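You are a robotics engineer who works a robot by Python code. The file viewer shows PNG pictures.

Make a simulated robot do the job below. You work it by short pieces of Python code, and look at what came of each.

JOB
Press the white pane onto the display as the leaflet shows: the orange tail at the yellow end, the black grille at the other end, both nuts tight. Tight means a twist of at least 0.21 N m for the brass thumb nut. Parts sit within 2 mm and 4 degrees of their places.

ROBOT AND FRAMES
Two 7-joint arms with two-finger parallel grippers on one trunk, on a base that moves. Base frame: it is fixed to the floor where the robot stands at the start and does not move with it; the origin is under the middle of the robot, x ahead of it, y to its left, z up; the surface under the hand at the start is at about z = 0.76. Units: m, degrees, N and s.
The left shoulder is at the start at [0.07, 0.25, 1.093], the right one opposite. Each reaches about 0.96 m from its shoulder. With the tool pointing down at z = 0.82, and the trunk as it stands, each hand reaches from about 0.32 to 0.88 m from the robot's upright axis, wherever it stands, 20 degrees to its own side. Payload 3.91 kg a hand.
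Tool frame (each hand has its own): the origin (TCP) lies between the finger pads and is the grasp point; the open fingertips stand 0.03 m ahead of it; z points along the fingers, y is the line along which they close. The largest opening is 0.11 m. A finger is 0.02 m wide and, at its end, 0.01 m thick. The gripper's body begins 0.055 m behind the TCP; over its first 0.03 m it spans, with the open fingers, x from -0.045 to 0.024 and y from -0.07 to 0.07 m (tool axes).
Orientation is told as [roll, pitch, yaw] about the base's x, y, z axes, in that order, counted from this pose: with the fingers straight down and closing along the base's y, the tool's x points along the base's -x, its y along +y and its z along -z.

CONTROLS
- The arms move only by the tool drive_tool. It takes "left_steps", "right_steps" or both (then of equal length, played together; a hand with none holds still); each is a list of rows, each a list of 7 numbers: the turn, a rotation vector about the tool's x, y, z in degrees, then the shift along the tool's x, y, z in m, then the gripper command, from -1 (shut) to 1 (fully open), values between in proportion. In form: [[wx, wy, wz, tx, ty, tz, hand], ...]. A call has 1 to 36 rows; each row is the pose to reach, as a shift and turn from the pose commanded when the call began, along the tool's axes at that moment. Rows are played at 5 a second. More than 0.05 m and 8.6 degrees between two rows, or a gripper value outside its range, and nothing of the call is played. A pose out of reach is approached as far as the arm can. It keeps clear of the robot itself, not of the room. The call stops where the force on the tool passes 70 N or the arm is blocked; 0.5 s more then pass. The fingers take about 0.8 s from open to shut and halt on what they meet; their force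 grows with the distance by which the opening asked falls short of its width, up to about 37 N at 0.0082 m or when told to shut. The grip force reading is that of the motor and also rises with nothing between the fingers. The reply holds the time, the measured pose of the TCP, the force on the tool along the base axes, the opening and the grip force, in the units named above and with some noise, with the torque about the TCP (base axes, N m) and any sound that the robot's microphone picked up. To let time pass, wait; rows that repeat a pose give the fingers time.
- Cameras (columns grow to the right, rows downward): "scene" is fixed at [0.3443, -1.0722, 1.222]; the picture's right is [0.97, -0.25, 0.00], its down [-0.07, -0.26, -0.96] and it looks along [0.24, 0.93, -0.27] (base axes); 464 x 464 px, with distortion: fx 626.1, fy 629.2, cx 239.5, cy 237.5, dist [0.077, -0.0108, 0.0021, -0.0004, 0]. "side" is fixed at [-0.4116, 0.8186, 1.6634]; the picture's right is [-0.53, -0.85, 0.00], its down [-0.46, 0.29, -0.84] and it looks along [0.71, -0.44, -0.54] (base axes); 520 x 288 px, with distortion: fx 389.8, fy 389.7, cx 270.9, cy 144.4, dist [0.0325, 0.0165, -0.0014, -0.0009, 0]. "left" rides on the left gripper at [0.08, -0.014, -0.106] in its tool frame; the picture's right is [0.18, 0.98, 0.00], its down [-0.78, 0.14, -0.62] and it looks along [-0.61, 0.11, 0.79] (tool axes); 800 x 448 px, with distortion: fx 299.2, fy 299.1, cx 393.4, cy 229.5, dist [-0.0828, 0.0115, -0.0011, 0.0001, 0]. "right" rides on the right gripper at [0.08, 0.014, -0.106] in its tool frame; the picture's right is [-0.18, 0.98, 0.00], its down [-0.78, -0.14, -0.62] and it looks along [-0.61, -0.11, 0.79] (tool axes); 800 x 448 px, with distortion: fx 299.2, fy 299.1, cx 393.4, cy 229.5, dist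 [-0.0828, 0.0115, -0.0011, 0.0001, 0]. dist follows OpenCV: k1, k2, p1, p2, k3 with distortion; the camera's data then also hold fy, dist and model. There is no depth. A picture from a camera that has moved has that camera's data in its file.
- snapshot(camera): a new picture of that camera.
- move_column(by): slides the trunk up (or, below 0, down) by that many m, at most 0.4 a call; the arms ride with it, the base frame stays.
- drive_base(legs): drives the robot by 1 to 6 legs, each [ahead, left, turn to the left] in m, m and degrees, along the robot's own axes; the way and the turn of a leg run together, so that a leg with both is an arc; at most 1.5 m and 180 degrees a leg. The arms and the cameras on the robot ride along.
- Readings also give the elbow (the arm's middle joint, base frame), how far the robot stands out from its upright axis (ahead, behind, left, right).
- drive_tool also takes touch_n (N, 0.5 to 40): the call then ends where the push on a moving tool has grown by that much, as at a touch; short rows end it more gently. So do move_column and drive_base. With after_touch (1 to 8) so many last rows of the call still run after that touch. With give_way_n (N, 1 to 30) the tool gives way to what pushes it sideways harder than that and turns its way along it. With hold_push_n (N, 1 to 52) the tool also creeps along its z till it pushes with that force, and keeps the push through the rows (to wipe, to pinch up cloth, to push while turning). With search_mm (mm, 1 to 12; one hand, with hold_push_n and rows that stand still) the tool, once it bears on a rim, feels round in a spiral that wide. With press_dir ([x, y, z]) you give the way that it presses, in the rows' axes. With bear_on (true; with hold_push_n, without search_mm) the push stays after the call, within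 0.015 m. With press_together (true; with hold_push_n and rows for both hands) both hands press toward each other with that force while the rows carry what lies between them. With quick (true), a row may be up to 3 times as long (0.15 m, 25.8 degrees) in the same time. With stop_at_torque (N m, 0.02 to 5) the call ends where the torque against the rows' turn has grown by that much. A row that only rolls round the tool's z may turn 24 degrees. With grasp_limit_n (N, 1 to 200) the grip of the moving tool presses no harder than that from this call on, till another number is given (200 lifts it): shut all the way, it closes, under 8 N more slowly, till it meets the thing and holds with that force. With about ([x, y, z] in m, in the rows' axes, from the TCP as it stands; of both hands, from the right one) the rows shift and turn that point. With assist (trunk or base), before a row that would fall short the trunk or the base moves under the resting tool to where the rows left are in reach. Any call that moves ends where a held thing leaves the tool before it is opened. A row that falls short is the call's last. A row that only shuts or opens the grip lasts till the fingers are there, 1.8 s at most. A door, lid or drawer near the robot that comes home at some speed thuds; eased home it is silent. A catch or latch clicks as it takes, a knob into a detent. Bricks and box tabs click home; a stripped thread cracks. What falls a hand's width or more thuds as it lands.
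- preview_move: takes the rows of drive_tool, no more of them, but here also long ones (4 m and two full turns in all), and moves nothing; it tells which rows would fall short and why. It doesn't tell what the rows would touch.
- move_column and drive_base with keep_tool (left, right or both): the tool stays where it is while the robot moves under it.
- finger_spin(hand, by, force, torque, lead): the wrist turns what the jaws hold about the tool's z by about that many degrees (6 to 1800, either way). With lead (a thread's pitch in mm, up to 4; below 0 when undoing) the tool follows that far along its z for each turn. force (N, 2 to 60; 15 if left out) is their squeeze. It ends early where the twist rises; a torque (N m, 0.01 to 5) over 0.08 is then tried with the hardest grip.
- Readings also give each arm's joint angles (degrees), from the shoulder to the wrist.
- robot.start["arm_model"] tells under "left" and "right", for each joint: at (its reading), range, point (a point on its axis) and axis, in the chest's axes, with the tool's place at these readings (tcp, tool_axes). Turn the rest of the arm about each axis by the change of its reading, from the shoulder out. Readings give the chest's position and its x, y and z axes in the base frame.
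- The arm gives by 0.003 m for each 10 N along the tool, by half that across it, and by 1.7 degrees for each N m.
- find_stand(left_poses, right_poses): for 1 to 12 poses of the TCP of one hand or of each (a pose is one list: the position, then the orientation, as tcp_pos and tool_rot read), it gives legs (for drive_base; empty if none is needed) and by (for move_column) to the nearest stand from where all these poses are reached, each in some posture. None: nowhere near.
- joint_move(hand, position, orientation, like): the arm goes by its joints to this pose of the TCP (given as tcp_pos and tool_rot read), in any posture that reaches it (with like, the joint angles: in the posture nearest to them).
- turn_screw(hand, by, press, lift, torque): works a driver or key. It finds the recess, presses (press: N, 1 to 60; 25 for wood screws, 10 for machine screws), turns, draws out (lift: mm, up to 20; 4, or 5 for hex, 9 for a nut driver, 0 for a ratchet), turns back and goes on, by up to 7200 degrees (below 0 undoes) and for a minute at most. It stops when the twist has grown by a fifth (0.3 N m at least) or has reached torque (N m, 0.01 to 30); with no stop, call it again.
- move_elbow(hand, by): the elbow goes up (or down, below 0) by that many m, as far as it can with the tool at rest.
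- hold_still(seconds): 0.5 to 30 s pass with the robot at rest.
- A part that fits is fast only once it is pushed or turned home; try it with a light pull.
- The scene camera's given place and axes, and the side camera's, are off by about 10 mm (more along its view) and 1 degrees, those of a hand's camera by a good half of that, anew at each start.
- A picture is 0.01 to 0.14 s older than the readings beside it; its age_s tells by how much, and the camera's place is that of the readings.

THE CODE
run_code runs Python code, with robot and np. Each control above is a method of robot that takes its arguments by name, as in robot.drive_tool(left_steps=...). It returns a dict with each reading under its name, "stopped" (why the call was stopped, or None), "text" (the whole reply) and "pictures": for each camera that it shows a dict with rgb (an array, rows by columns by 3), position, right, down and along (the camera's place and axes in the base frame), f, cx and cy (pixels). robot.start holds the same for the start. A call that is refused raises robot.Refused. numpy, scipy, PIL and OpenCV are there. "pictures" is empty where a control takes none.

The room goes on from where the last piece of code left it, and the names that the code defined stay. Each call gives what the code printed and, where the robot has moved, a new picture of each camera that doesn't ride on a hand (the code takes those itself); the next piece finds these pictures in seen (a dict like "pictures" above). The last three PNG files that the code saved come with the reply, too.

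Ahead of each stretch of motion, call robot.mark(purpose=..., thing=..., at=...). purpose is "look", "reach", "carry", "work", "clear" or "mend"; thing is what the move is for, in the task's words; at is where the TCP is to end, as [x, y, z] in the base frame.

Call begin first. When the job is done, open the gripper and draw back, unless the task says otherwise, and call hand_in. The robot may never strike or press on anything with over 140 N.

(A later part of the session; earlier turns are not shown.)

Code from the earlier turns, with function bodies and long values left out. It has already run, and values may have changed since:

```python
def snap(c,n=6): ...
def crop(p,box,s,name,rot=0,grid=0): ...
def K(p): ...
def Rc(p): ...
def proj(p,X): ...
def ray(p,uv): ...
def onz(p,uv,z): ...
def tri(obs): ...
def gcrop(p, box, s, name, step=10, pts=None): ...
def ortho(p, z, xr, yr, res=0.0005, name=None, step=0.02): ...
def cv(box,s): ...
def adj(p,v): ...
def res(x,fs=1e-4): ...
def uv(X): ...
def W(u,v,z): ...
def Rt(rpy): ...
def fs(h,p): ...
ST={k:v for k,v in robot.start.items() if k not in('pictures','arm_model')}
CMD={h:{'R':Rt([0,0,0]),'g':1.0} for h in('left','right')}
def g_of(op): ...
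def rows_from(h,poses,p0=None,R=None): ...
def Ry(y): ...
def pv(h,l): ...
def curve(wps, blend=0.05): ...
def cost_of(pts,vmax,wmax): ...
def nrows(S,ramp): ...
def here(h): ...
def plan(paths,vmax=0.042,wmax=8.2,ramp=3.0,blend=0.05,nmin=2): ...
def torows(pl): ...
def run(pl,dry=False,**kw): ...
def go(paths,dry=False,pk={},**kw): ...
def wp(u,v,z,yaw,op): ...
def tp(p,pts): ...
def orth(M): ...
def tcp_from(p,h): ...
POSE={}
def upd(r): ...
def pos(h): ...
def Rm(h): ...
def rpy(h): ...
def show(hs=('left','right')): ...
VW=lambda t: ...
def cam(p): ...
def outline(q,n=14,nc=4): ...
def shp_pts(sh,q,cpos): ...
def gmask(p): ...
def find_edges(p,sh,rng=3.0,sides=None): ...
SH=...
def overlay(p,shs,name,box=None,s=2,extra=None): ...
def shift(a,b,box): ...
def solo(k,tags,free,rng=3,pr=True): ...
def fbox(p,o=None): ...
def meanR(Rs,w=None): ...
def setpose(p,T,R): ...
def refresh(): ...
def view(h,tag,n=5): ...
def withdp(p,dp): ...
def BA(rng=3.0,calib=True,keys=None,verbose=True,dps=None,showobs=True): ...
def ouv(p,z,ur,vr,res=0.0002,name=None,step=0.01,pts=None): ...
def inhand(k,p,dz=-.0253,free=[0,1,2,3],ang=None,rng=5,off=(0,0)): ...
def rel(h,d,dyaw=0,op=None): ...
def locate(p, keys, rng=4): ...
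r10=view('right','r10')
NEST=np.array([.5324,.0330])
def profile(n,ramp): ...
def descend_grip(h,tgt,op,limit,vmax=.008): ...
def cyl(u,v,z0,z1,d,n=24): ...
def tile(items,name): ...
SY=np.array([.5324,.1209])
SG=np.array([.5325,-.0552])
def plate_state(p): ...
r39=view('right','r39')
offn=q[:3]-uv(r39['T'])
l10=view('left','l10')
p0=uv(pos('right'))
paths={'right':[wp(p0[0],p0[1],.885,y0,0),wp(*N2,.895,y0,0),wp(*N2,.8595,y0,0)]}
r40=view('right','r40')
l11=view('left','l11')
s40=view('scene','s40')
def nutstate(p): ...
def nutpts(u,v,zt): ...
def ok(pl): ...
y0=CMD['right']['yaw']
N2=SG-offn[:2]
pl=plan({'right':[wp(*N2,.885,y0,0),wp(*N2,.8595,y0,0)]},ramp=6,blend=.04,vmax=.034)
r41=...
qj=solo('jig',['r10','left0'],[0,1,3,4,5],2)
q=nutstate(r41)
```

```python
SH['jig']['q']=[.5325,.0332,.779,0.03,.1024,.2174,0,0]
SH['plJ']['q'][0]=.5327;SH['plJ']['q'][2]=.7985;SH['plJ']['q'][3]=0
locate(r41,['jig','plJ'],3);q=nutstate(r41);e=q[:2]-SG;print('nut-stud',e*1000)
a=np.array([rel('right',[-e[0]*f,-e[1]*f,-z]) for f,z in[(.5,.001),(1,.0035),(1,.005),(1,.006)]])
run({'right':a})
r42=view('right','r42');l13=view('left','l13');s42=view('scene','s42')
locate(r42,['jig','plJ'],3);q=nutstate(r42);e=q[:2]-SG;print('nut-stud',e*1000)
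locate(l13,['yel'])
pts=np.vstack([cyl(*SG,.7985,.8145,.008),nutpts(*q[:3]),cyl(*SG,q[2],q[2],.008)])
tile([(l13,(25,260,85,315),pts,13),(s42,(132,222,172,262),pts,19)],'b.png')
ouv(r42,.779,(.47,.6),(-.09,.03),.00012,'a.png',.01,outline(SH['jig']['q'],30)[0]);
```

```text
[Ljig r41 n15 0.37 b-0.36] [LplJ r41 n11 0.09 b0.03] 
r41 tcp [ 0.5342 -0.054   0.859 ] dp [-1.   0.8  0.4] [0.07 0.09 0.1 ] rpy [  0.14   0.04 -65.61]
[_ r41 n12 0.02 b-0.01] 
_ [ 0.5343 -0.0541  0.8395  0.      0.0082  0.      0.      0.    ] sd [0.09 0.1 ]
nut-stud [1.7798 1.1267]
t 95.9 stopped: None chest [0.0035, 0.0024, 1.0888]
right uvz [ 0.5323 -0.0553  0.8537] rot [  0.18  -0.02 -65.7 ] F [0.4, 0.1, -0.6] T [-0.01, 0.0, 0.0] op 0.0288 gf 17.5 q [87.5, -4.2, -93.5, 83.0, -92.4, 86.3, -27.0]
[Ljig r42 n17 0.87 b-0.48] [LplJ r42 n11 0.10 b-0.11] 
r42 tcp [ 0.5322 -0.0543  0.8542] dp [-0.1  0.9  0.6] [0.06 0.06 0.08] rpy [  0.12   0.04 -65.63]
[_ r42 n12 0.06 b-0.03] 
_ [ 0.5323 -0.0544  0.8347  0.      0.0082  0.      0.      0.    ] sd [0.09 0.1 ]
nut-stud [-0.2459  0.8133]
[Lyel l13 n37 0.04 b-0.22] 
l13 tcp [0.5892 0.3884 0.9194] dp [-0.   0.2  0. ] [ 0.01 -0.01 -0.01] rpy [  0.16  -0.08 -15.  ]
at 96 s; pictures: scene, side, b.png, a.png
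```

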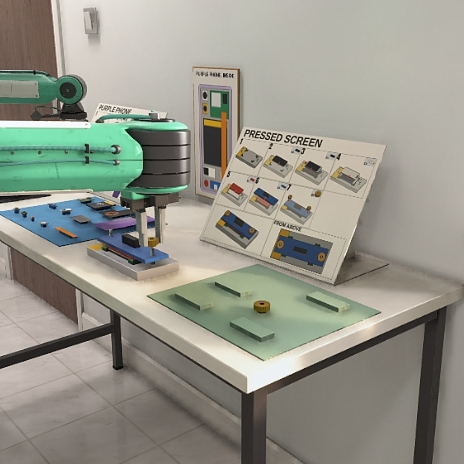

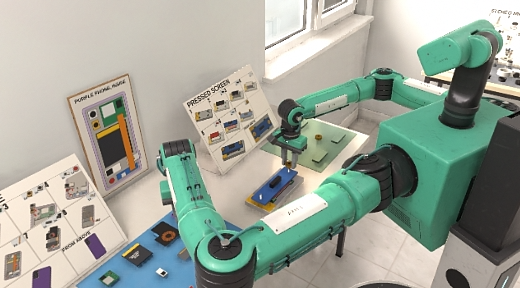

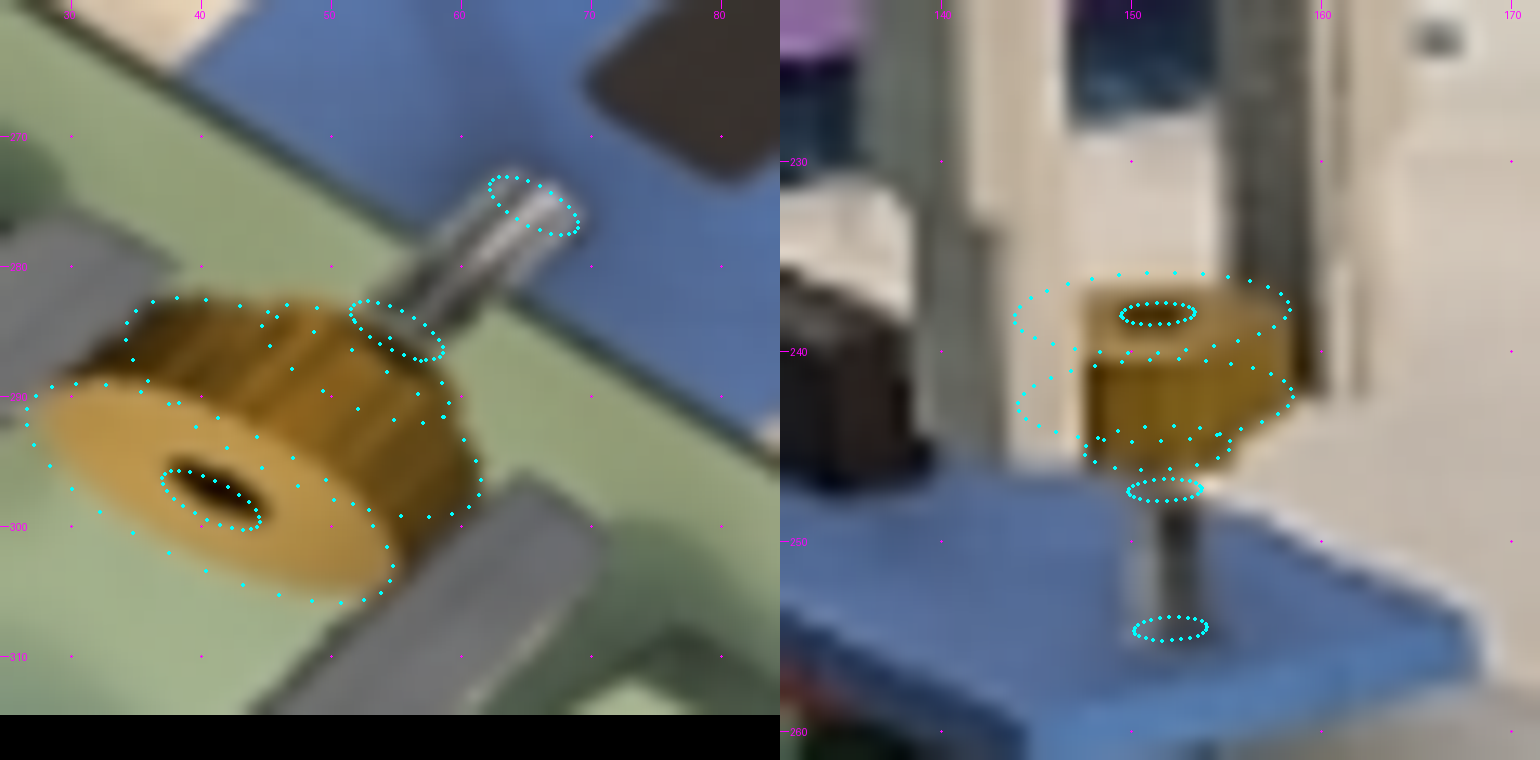

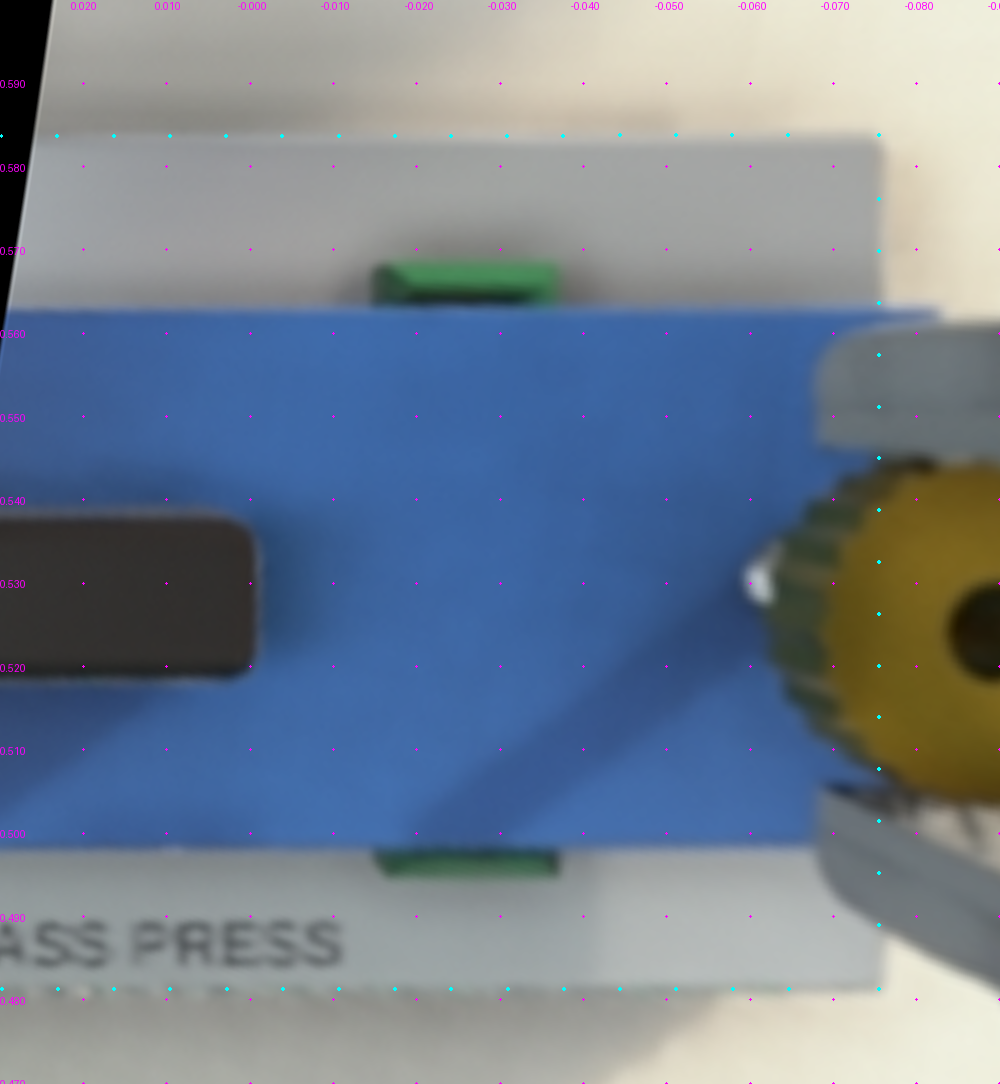

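```python
POSE['right']=(r42['T'],r42['RT'])
a=np.array([rel('right',[.0002,-.0007,-z]) for z in[.001,.0025,.004,.005,.006,.007,.0085,.010,.012,.014,.016,.018]])
run({'right':a},touch_n=4)
def gview(tag):
    r=view('right','r'+tag);l=view('left','lg'+tag);s=view('scene','s'+tag)
    locate(l,['yel']);locate(r,['jig','plJ'],3)
    return r,l,s
r43,l14,s43=gview('43');q=nutstate(r43);e=q[:2]-SG;print('nut-stud',e*1000)
pts=np.vstack([cyl(*SG,.7985,.8145,.008),nutpts(*q[:3])])
tile([(l14,(25,260,85,315),pts,13),(s43,(132,222,172,262),pts,19)],'b.png')
overlay(r43,['jig','plJ'],'a.png',(300,120,480,260),6)
```

```text
t 98.8 stopped: stopped in row 12 (right hand): the force on the tool changed by as much as was asked; the commanded pose now lies on the row's line, as far along as the tool got chest [0.0035, 0.0024, 1.0888]
right uvz [ 0.5317 -0.056   0.8392] rot [  0.22  -0.06 -65.75] F [0.3, -0.7, 0.2] T [0.02, 0.01, 0.01] op 0.029 gf 17.1 q [86.4, -4.1, -94.5, 82.9, -93.4, 85.2, -27.1]
  >> stopped in row 12 (right hand): the force on the tool changed by as much as was asked; the commanded pose now lies on the row's line, as far along as the tool got
[Lyel lg43 n37 0.06 b-0.20] 
lg43 tcp [0.5893 0.3883 0.9193] dp [-0.   0.2 -0. ] [ 0.02 -0.   -0.  ] rpy [  0.16  -0.07 -15.  ]
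[Ljig r43 n15 0.57 b-0.21] [LplJ r43 n10 0.04 b0.05] 
r43 tcp [ 0.5324 -0.0552  0.8393] dp [0.7 0.9 0.2] [0.07 0.04 0.11] rpy [  0.19   0.01 -65.64]
[_ r43 n10 0.09 b0.10] 
_ [ 0.5326 -0.0546  0.8198  0.      0.0082  0.      0.      0.    ] sd [0.09 0.12]
nut-stud [0.0667 0.6365]
at 99 s; pictures: scene, side, b.png, a.png
```

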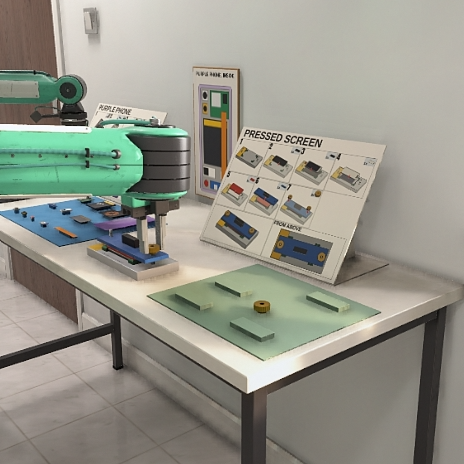

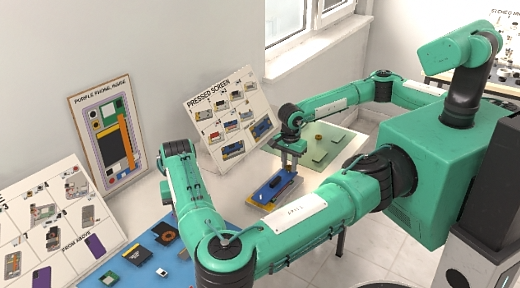

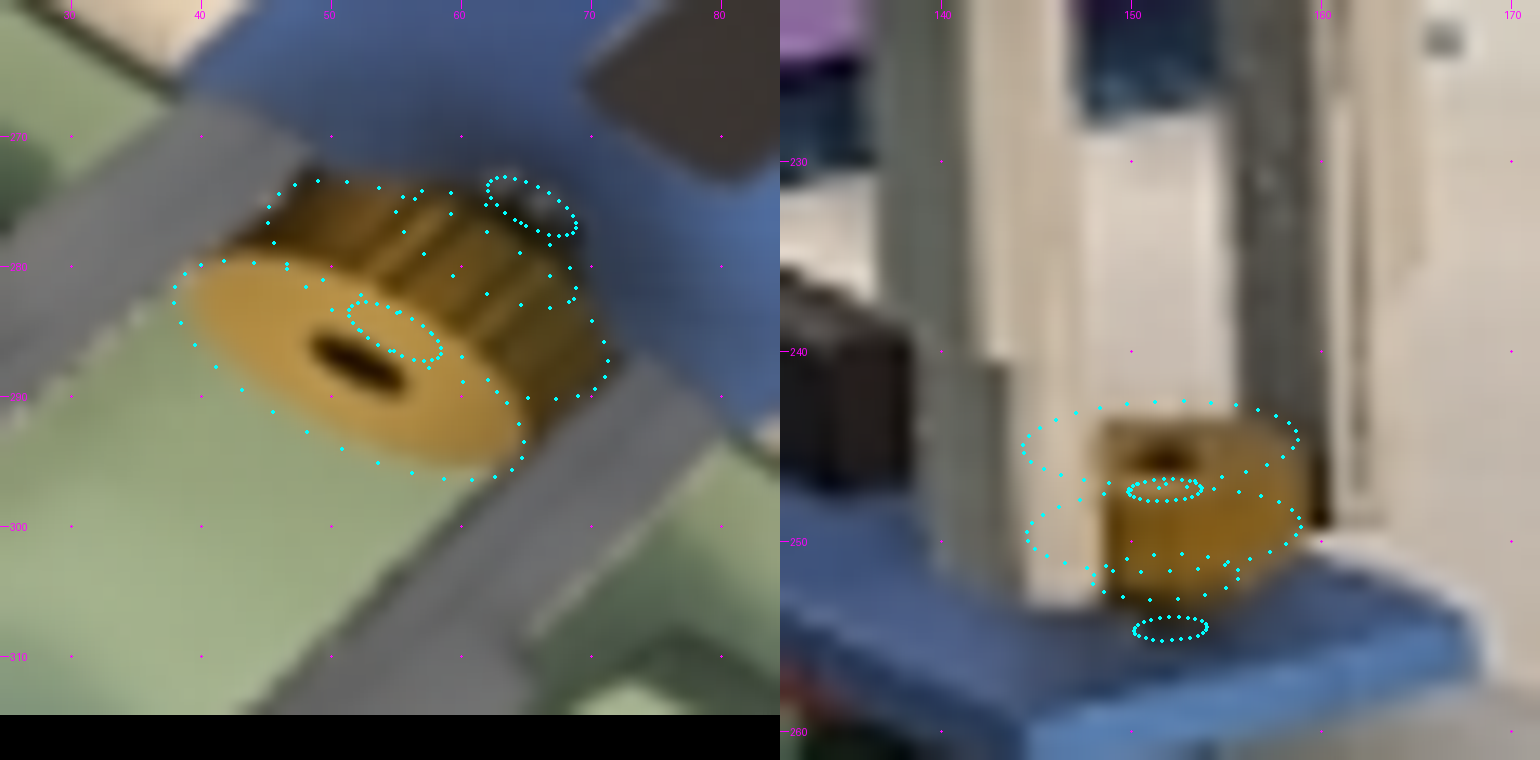

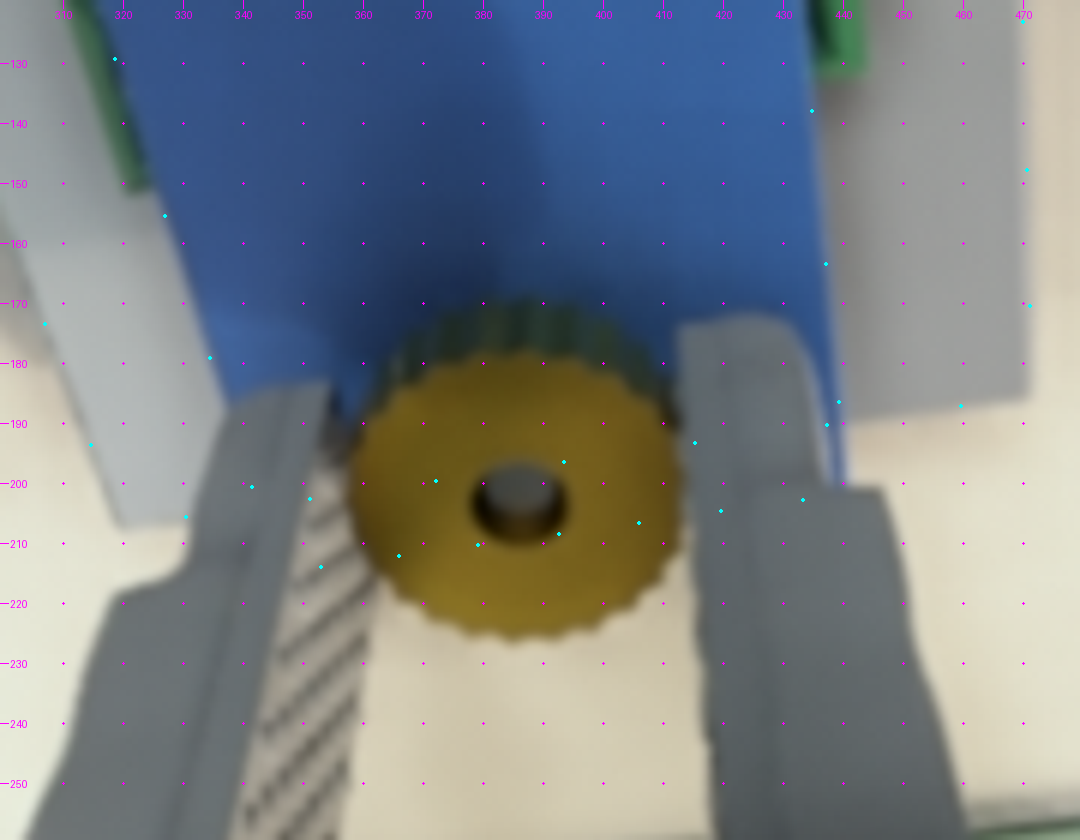

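```python
def nutz(p,S_,z0):
    SH['nZ']=dict(SH['n2h'],q=[*S_,z0,0,.0082,0,0,0],views=[]); return solo('nZ',[p['tag']],[0,2],2.5)
print(nutz(l14,SG,.819),nutz(r43,SG,.819))
robot.mark(purpose='work',thing='brass thumb nut',at=list(W(*SG,.836)))
r=upd(robot.finger_spin(hand='right',by=720,force=15,lead=1.25));show(['right'])
r44=view('right','r44');l15=view('left','l15');s44=view('scene','s44');locate(l15,['yel'])
q=nutz(l15,SG,.8168)
pts=np.vstack([cyl(*SG,.7985,.8145,.008),nutpts(*q[:3])])
tile([(l15,(25,260,85,315),pts,13),(s44,(132,222,172,262),pts,19)],'b.png')
overlay(r44,['jig','plJ'],'a.png',(280,100,500,280),6)
```

```text
[_ lg43 n12 0.06 b-0.07] 
_ [ 0.5325 -0.0552  0.8185  0.      0.0082  0.      0.      0.    ] sd [0.23 0.15]
[_ r43 n10 0.10 b0.16] 
_ [ 0.5324 -0.0552  0.8189  0.      0.0082  0.      0.      0.    ] sd [0.09 0.19]
[ 0.5325 -0.0552  0.8185  0.      0.0082  0.      0.      0.    ] [ 0.5324 -0.0552  0.8189  0.      0.0082  0.      0.      0.    ]
t 124.0 stopped: None chest [0.0036, 0.0024, 1.0888]
right uvz [ 0.5332 -0.0562  0.8352] rot [  0.24   0.13 113.76] F [1.1, -0.2, -0.1] T [-0.01, 0.02, -0.01] op 0.0446 gf 0.1 q [84.5, -4.3, -92.7, 82.2, -95.2, 87.1, 153.0]
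  >> left_mean force: [-0.22, 0.19, 0.0]
  >> right_mean force: [-1.4, 0.26, -0.08]
  >> fingers rolled: 720.0
  >> strokes: 5
[Lyel l15 n37 0.04 b-0.22] 
l15 tcp [0.5894 0.3882 0.9193] dp [-0.   0.3 -0. ] [ 0.02 -0.   -0.01] rpy [  0.16  -0.06 -15.01]
[_ l15 n12 0.13 b-0.20] 
_ [ 0.5329 -0.0552  0.8166  0.      0.0082  0.      0.      0.    ] sd [0.24 0.17]
at 124 s; pictures: scene, side, b.png, a.png
```

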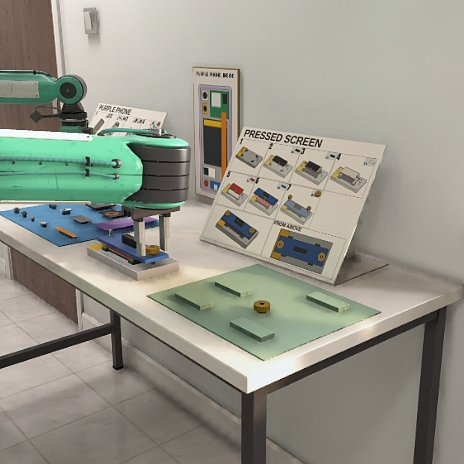

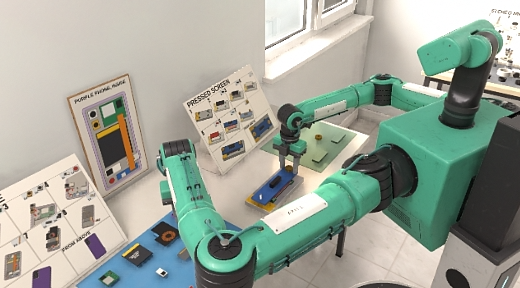

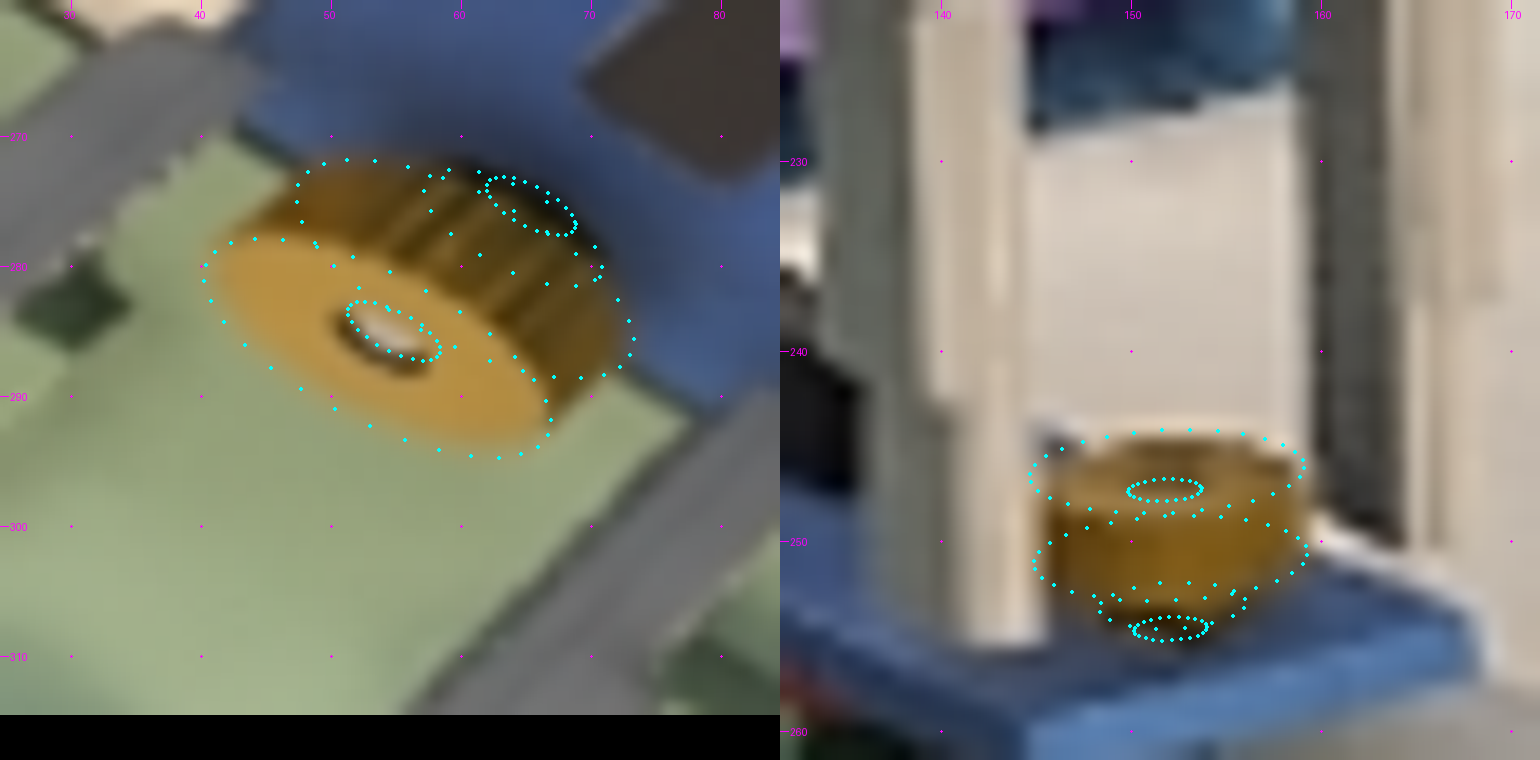

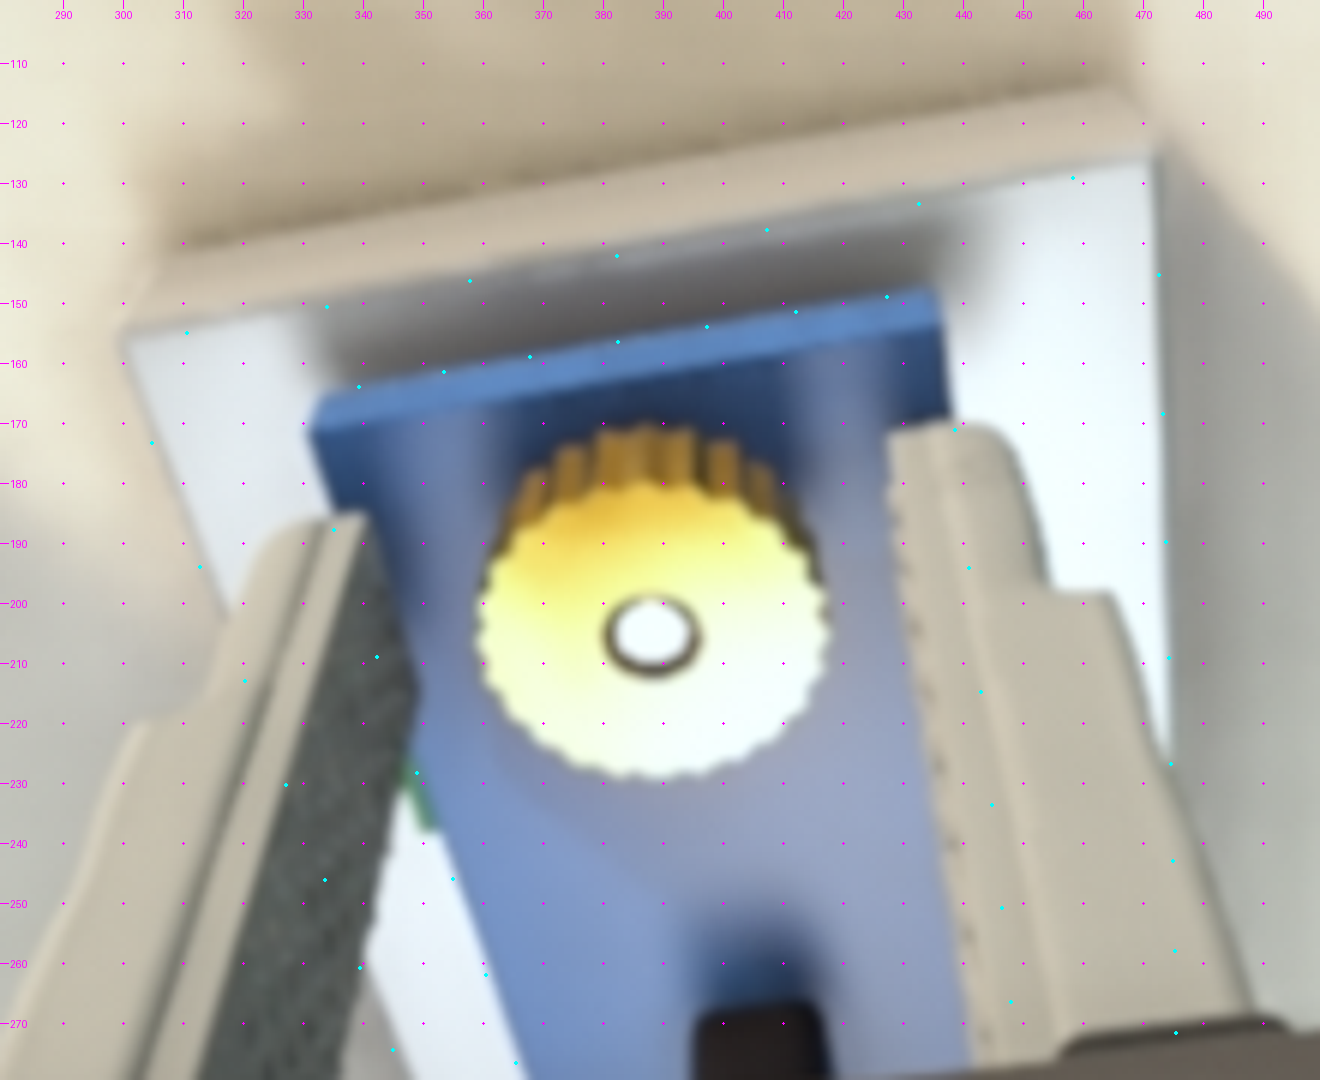

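```python
def sync(h):
    y=rpy(h)[2]; CMD[h].update(yaw=y,R=Rm(h),op=ST[h+'_opening'])
sync('right')
locate(r44,['jig','plJ'],3)
SH['nT']=dict(q=[*SG,.8165,0,.0296,0,0,.010],circ=1,nc=10,free=[0,1,2,4],views=[],col=[1,.4,-1])
solo('nT',['l15'],[0,2,4],2);solo('nT',['lg43'],[0,2,4],3)
SH['nT2']=dict(SH['nT']);SH['nT2'].pop('col')
solo('nT2',['r44'],[0,2,4],3);solo('nT2',['r44','l15'],[0,1,2,4],2)
print('hole',uv(tri([(cam(r44),(388.2,205.5)),(cam(l15),(53.9,286.0))])[0]))
print('stud',uv(tri([(cam(r44),(388.0,204.7)),(cam(r43),(386.2,200.3))])[0]))
print(shift(l14,l15,(40,277,64,295)),proj(cam(l15),W(*SG,.8165))-proj(cam(l15),W(*SG,.8175)))
pe=np.vstack([outline([.5327,.033,z,0,.058,.21,0,0],60)[0] for z in(.7985,.791)])
overlay(r44,[],'a.png',(320,135,450,235),10,np.vstack([pe,nutpts(*SG,.8163)]))
```

```text
[Ljig r44 n10 0.47 b-0.13] 
r44 tcp [ 0.5332 -0.0554  0.8361] dp [0.  0.8 0.9] [ 0.02 -0.   -0.01] rpy [  0.24   0.11 113.75]
[_ l15 n40 0.12 b0.18] 
_ [ 0.5324 -0.0552  0.8159  0.      0.0283  0.      0.      0.01  ] sd [0.13 0.09 0.51]
[_ lg43 n38 0.18 b0.26] 
_ [ 0.5324 -0.0552  0.8185  0.      0.028   0.      0.      0.01  ] sd [0.14 0.09 0.56]
[_ r44 n39 0.30 b0.03] 
_ [ 0.5321 -0.0552  0.8178  0.      0.0293  0.      0.      0.01  ] sd [0.06 0.09 0.24]
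[_ r44 n39 0.29 b0.24] [_ l15 n39 0.15 b-0.27] 
_ [ 0.5323 -0.0544  0.8164  0.      0.0294  0.      0.      0.01  ] sd [0.05 0.06 0.08 0.24]
hole [ 0.5324 -0.0546  0.8163]
stud [ 0.5324 -0.0549  0.816 ]
(0.892, array([ 1.2175, -1.2868], dtype=float32)) [[ 0.6866 -0.6262]]
at 124 s; pictures: a.png
```

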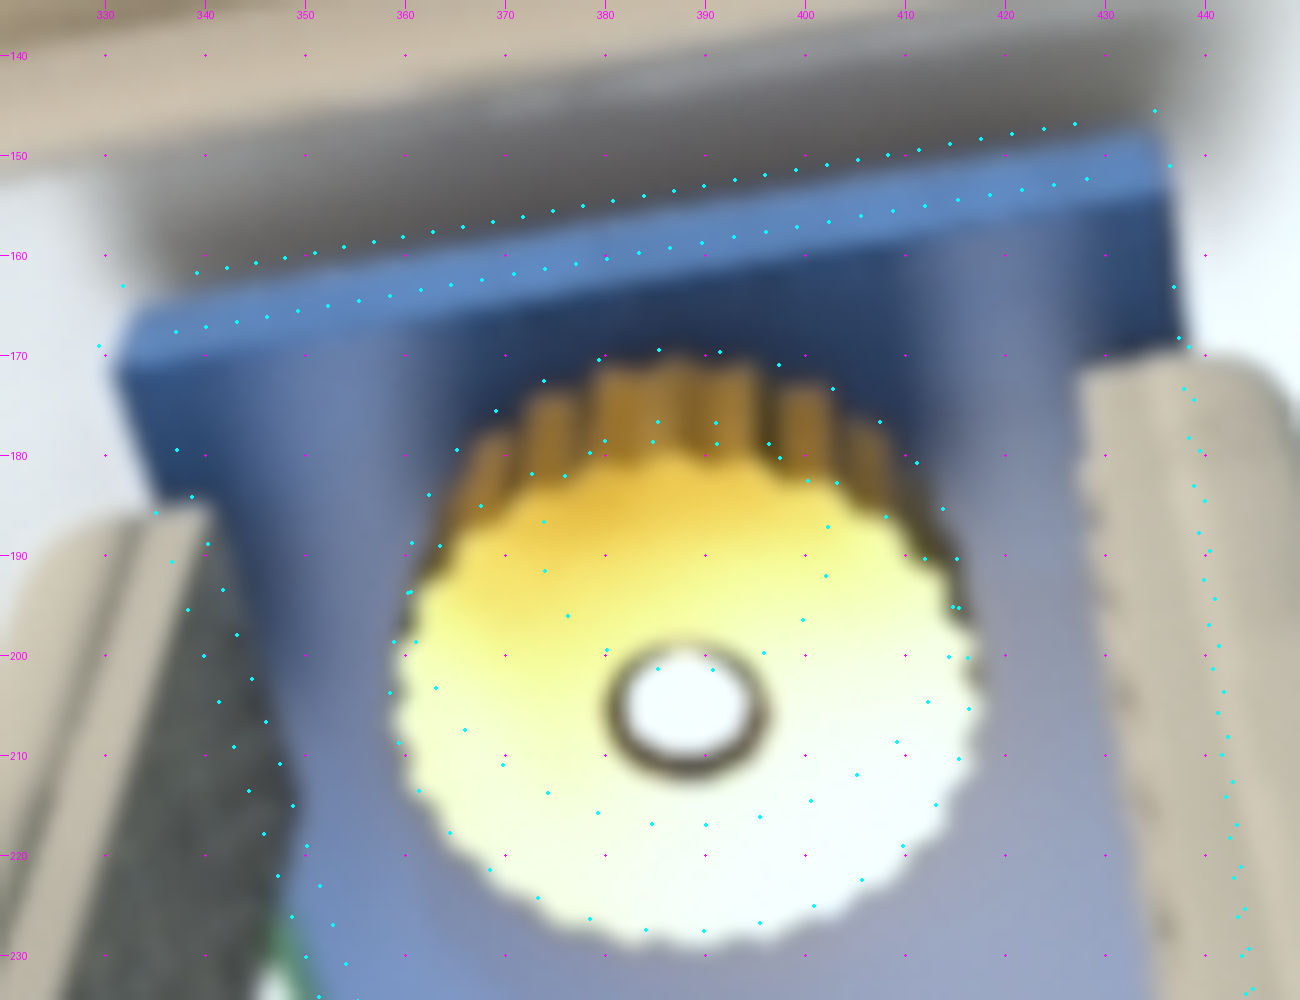

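```python
r=upd(robot.finger_spin(hand='right',by=480,force=15,lead=1.25,torque=0.05));show(['right']);sync('right')
r45=view('right','r45');l16=view('left','l16');s45=view('scene','s45');locate(l16,['yel'])
SH['nT']['q'][2]=.8145;q=solo('nT',['l16'],[0,2,4],2)
def ptilt(a,b): print('plate end',shift(a,b,(118,183,180,236))[1],shift(a,b,(160,220,178,236))[1],'jig',shift(a,b,(95,150,140,185))[1])
ptilt(l15,l16);ptilt(l10,l16)
pts=np.vstack([nutpts(*q[:3])])
tile([(l16,(25,260,85,315),pts,13),(s45,(132,222,172,262),pts,19)],'b.png')
overlay(r45,['jig','plJ'],'a.png',(280,100,500,280),6)
```

```text
t 149.1 stopped: None chest [0.0035, 0.0024, 1.0888]
right uvz [ 0.5339 -0.0565  0.834 ] rot [ -0.    -0.31 173.68] F [-0.2, -0.6, 0.6] T [-0.01, 0.02, 0.0] op 0.0446 gf 0.1 q [86.1, -4.2, -94.8, 82.3, -93.0, 84.8, 93.1]
  >> left_mean force: [0.49, 0.06, -0.03]
  >> right_mean force: [-0.76, -0.14, 0.12]
  >> fingers rolled: 480.0
  >> strokes: 4
[Lyel l16 n37 0.04 b-0.23] 
l16 tcp [0.5893 0.3884 0.9194] dp [-0.1  0.2 -0. ] [0.02 0.   0.  ] rpy [  0.15  -0.06 -14.99]
[_ l16 n21 0.14 b-0.11] 
_ [ 0.5322 -0.0552  0.8141  0.      0.0286  0.      0.      0.01  ] sd [0.63 0.13 1.44]
plate end [0.0176 0.0151] [-0.009  -0.0077] jig [-0.0637  0.0012]
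plate end [-0.0092 -0.0953] [-0.407  -0.2383] jig [ 0.0108 -0.0896]
at 149 s; pictures: scene, side, b.png, a.png
```

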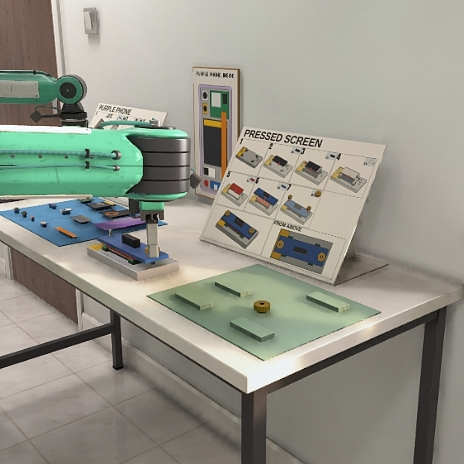

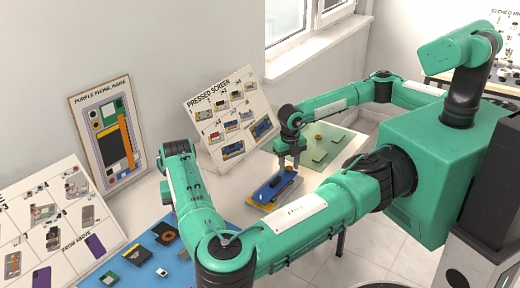

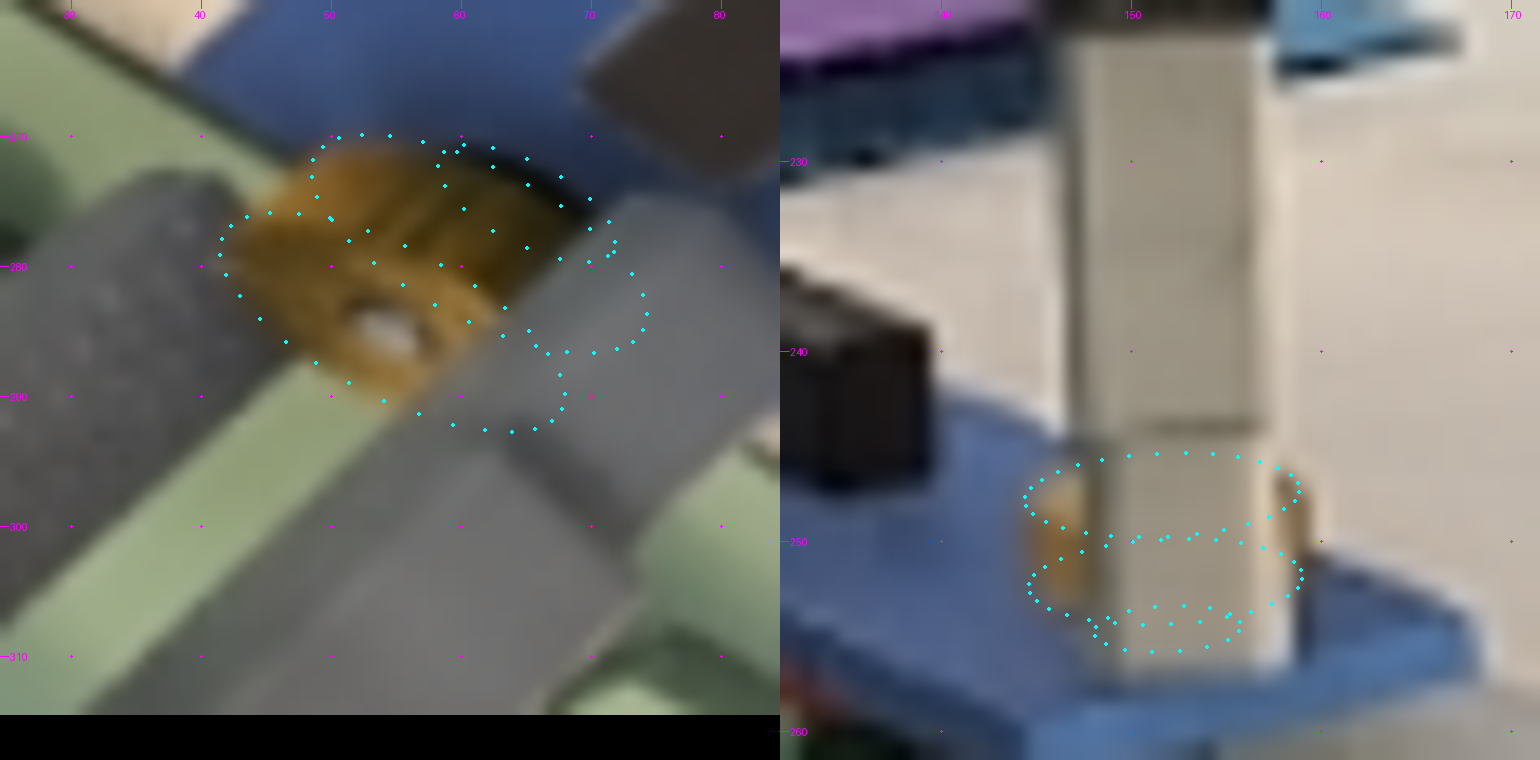

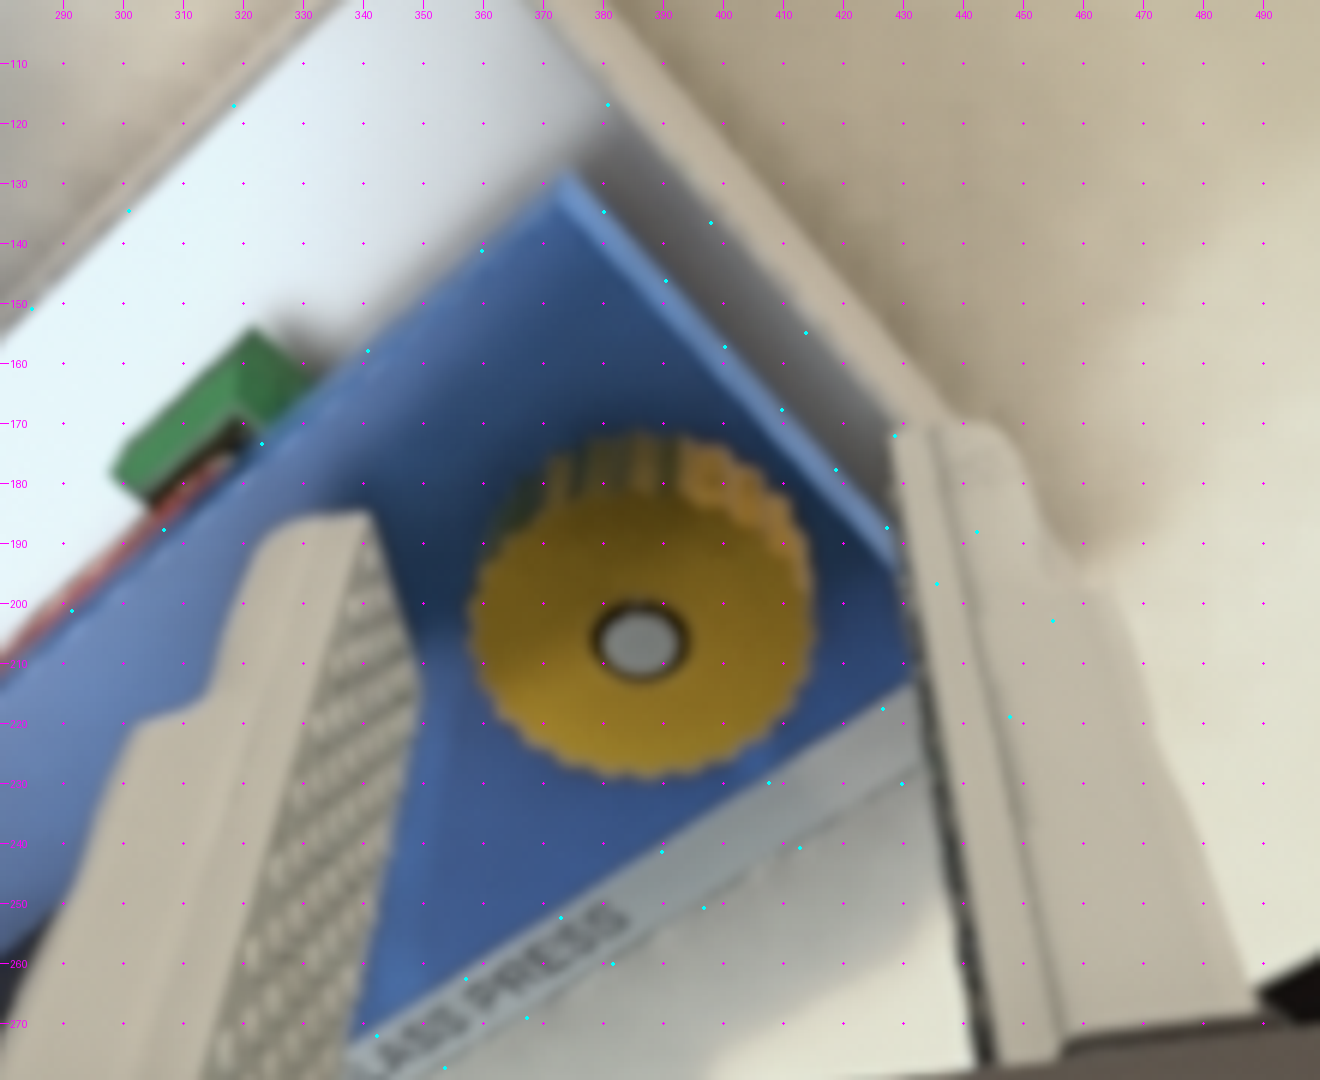

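```python
POSE['left']=(l16['T'],l16['RT'])
p0=uv(pos('right'));y0=CMD['right']['yaw'];n1=SH['n1h']['q']
CMD['right']['op']=.0446
paths={'right':[wp(p0[0],p0[1],.92,y0,.045),[.58,-.37,.98,y0,.045]],
       'left':[wp(n1[0],n1[1],.895,-40,.048),wp(n1[0],n1[1],.818,-40,.048)]}
pl=plan(paths,ramp=7,blend=.04,vmax=.042)
print(np.linalg.norm(pl['left'][:,:3]-pl['right'][:,:3],axis=1).min(),len(pl['left']));print(uv(pl['right'][:6,:3]))
if ok(pl):
    robot.mark(purpose='reach',thing='brass thumb nut',at=list(W(n1[0],n1[1],.796)))
    run(pl)
    l17=view('left','l17');locate(l17,['mat','n1h'],5)
    overlay(l17,['mat','n1h'],'a.png',(0,0,800,300),2)
```

```text
0.26410987623706145 24
[[ 0.5339 -0.0565  0.8409]
 [ 0.5339 -0.0565  0.865 ]
 [ 0.5333 -0.0585  0.8966]
 [ 0.5274 -0.0777  0.9199]
 [ 0.5184 -0.1074  0.9259]
 [ 0.5093 -0.1376  0.9294]]
every row is in reach
t 154.8 stopped: None chest [0.0048, -0.0014, 1.0885]
right uvz [ 0.3765 -0.5751  0.9808] rot [  0.03   0.11 173.72] F [-0.5, 0.5, 0.1] T [0.01, 0.0, 0.01] op 0.0446 gf 0.0 q [95.7, 60.4, -84.6, 100.4, -85.7, 99.4, 46.7]
left uvz [ 0.5714 -0.3571  0.8155] rot [  0.21  -0.1  -39.91] F [-0.4, -0.1, 0.2] T [0.0, 0.02, 0.0] op 0.0459 gf 0.0 q [77.9, -1.2, -82.1, 59.8, 75.1, -90.7, 20.1]
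[Lmat l17 n15 0.09 b0.21] [Ln1h l17 n12 0.10 b0.22] 
l17 tcp [ 0.5716 -0.3574  0.815 ] dp [ 0.3 -0.2 -0.5] [-0.03  0.1  -0.01] rpy [  0.1   -0.08 -39.92]
at 155 s; pictures: scene, side, a.png
```

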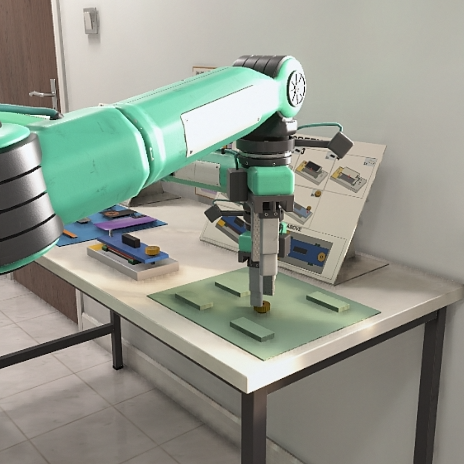

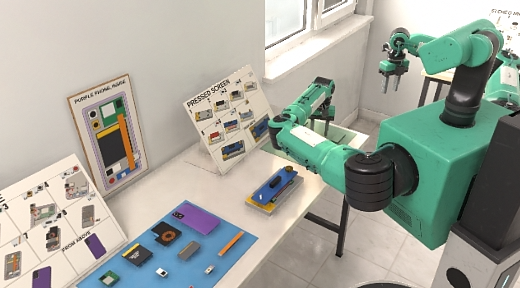

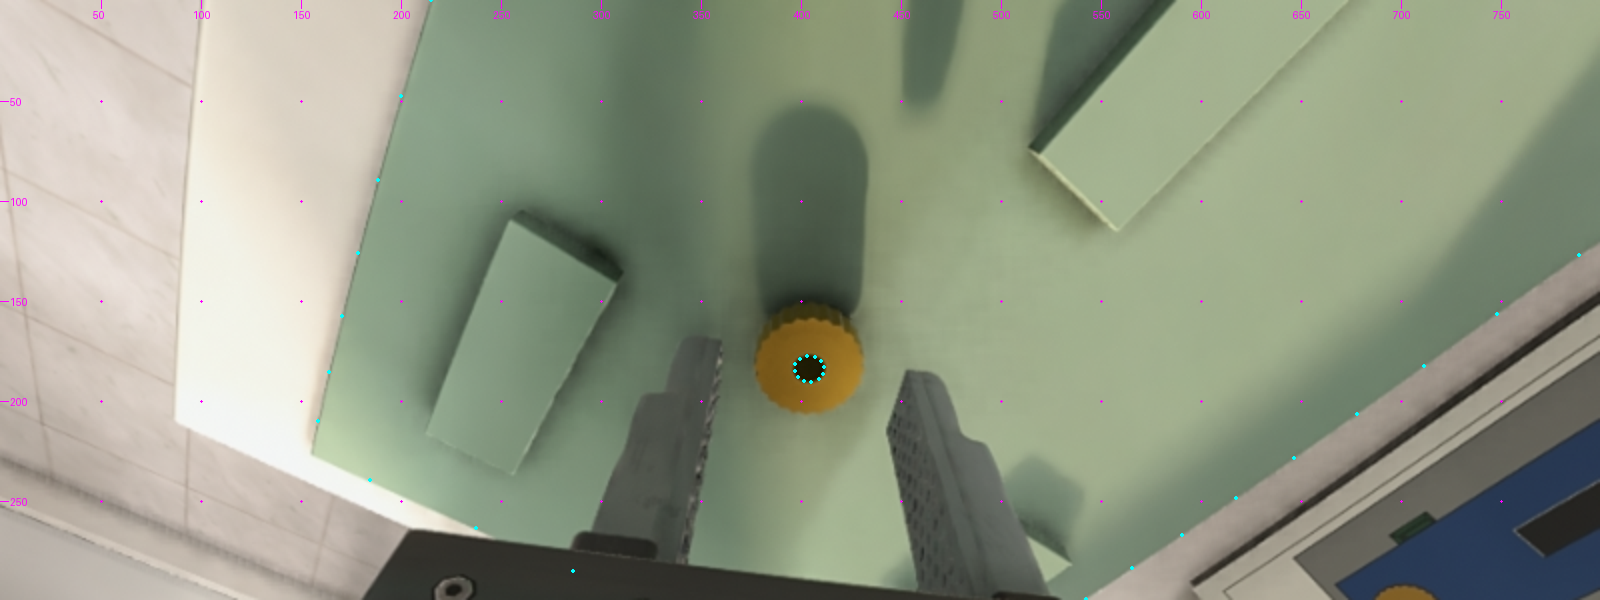

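```python
descend_grip('left',wp(n1[0],n1[1],.7958,-40,0),.046,20)
l18=view('left','l18');locate(l18,['mat'])
q=solo('n1h',['l18'],[0,1],4);offn=q[:3]-uv(l18['T']);print(offn*1000)
p0=uv(pos('left'));N2=SY-offn[:2]
paths={'left':[wp(p0[0],p0[1],.885,-40,0),wp(*N2,.895,-40,0),wp(*N2,.86,-40,0)]}
pl=plan(paths,ramp=8,blend=.04,vmax=.038)
if .027<ST['left_opening']<.031 and np.abs(offn[:2]).max()<.0015 and ok(pl):
    robot.mark(purpose='carry',thing='brass thumb nut',at=list(W(*N2,.839)))
    run(pl)
    l19=view('left','l19');s46=view('scene','s46')
    locate(l19,['yel'])
    q=nutstate(l19);print('nut-stud',(q[:2]-SY)*1000)
    overlay(l19,['yel','plJ'],'a.png',(270,80,550,300),5,cyl(*SY,.7985,.8155,.008))
    tile([(s46,(90,205,130,245),np.vstack([cyl(*SY,.7985,.8155,.008),nutpts(*q[:3])]),19)],'b.png')
```

```text
t 157.0 stopped: None chest [0.0047, -0.0015, 1.0885]
left uvz [ 0.5733 -0.3552  0.7965] rot [  0.18   0.29 -40.08] F [0.0, -0.4, 0.8] T [-0.03, 0.02, -0.02] op 0.0287 gf 19.2 q [76.5, -1.3, -82.5, 58.8, 74.3, -89.6, 19.2]
[Lmat l18 n13 0.08 b0.04] 
l18 tcp [ 0.573  -0.3552  0.7961] dp [-0.3  0.  -0.4] [-0.03  0.04  0.05] rpy [  0.13   0.27 -40.03]
[_ l18 n12 0.08 b0.20] 
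_ [ 0.573  -0.3553  0.7769  0.      0.0082  0.      0.      0.    ] sd [0.09 0.09]
[ -0.0205  -0.1326 -19.2367]
every row is in reach
t 162.1 stopped: None chest [0.0036, -0.0002, 1.0875]
left uvz [0.5309 0.1214 0.8609] rot [  0.11   0.27 -40.01] F [1.1, -0.2, -0.4] T [0.0, 0.01, 0.04] op 0.0287 gf 18.7 q [68.9, 71.4, -72.4, 128.6, 83.1, -92.3, 16.1]
[Lyel l19 n28 0.02 b0.02] 
l19 tcp [0.5307 0.1203 0.8615] dp [-0.1 -1.1  0.5] [-0.04 -0.01 -0.  ] rpy [  0.1    0.23 -40.01]
[_ l19 n12 0.09 b0.20] 
_ [0.5307 0.1202 0.8422 0.     0.0082 0.     0.     0.    ] sd [0.09 0.09]
nut-stud [-1.6679 -0.7238]
at 162 s; pictures: scene, side, a.png, b.png
```

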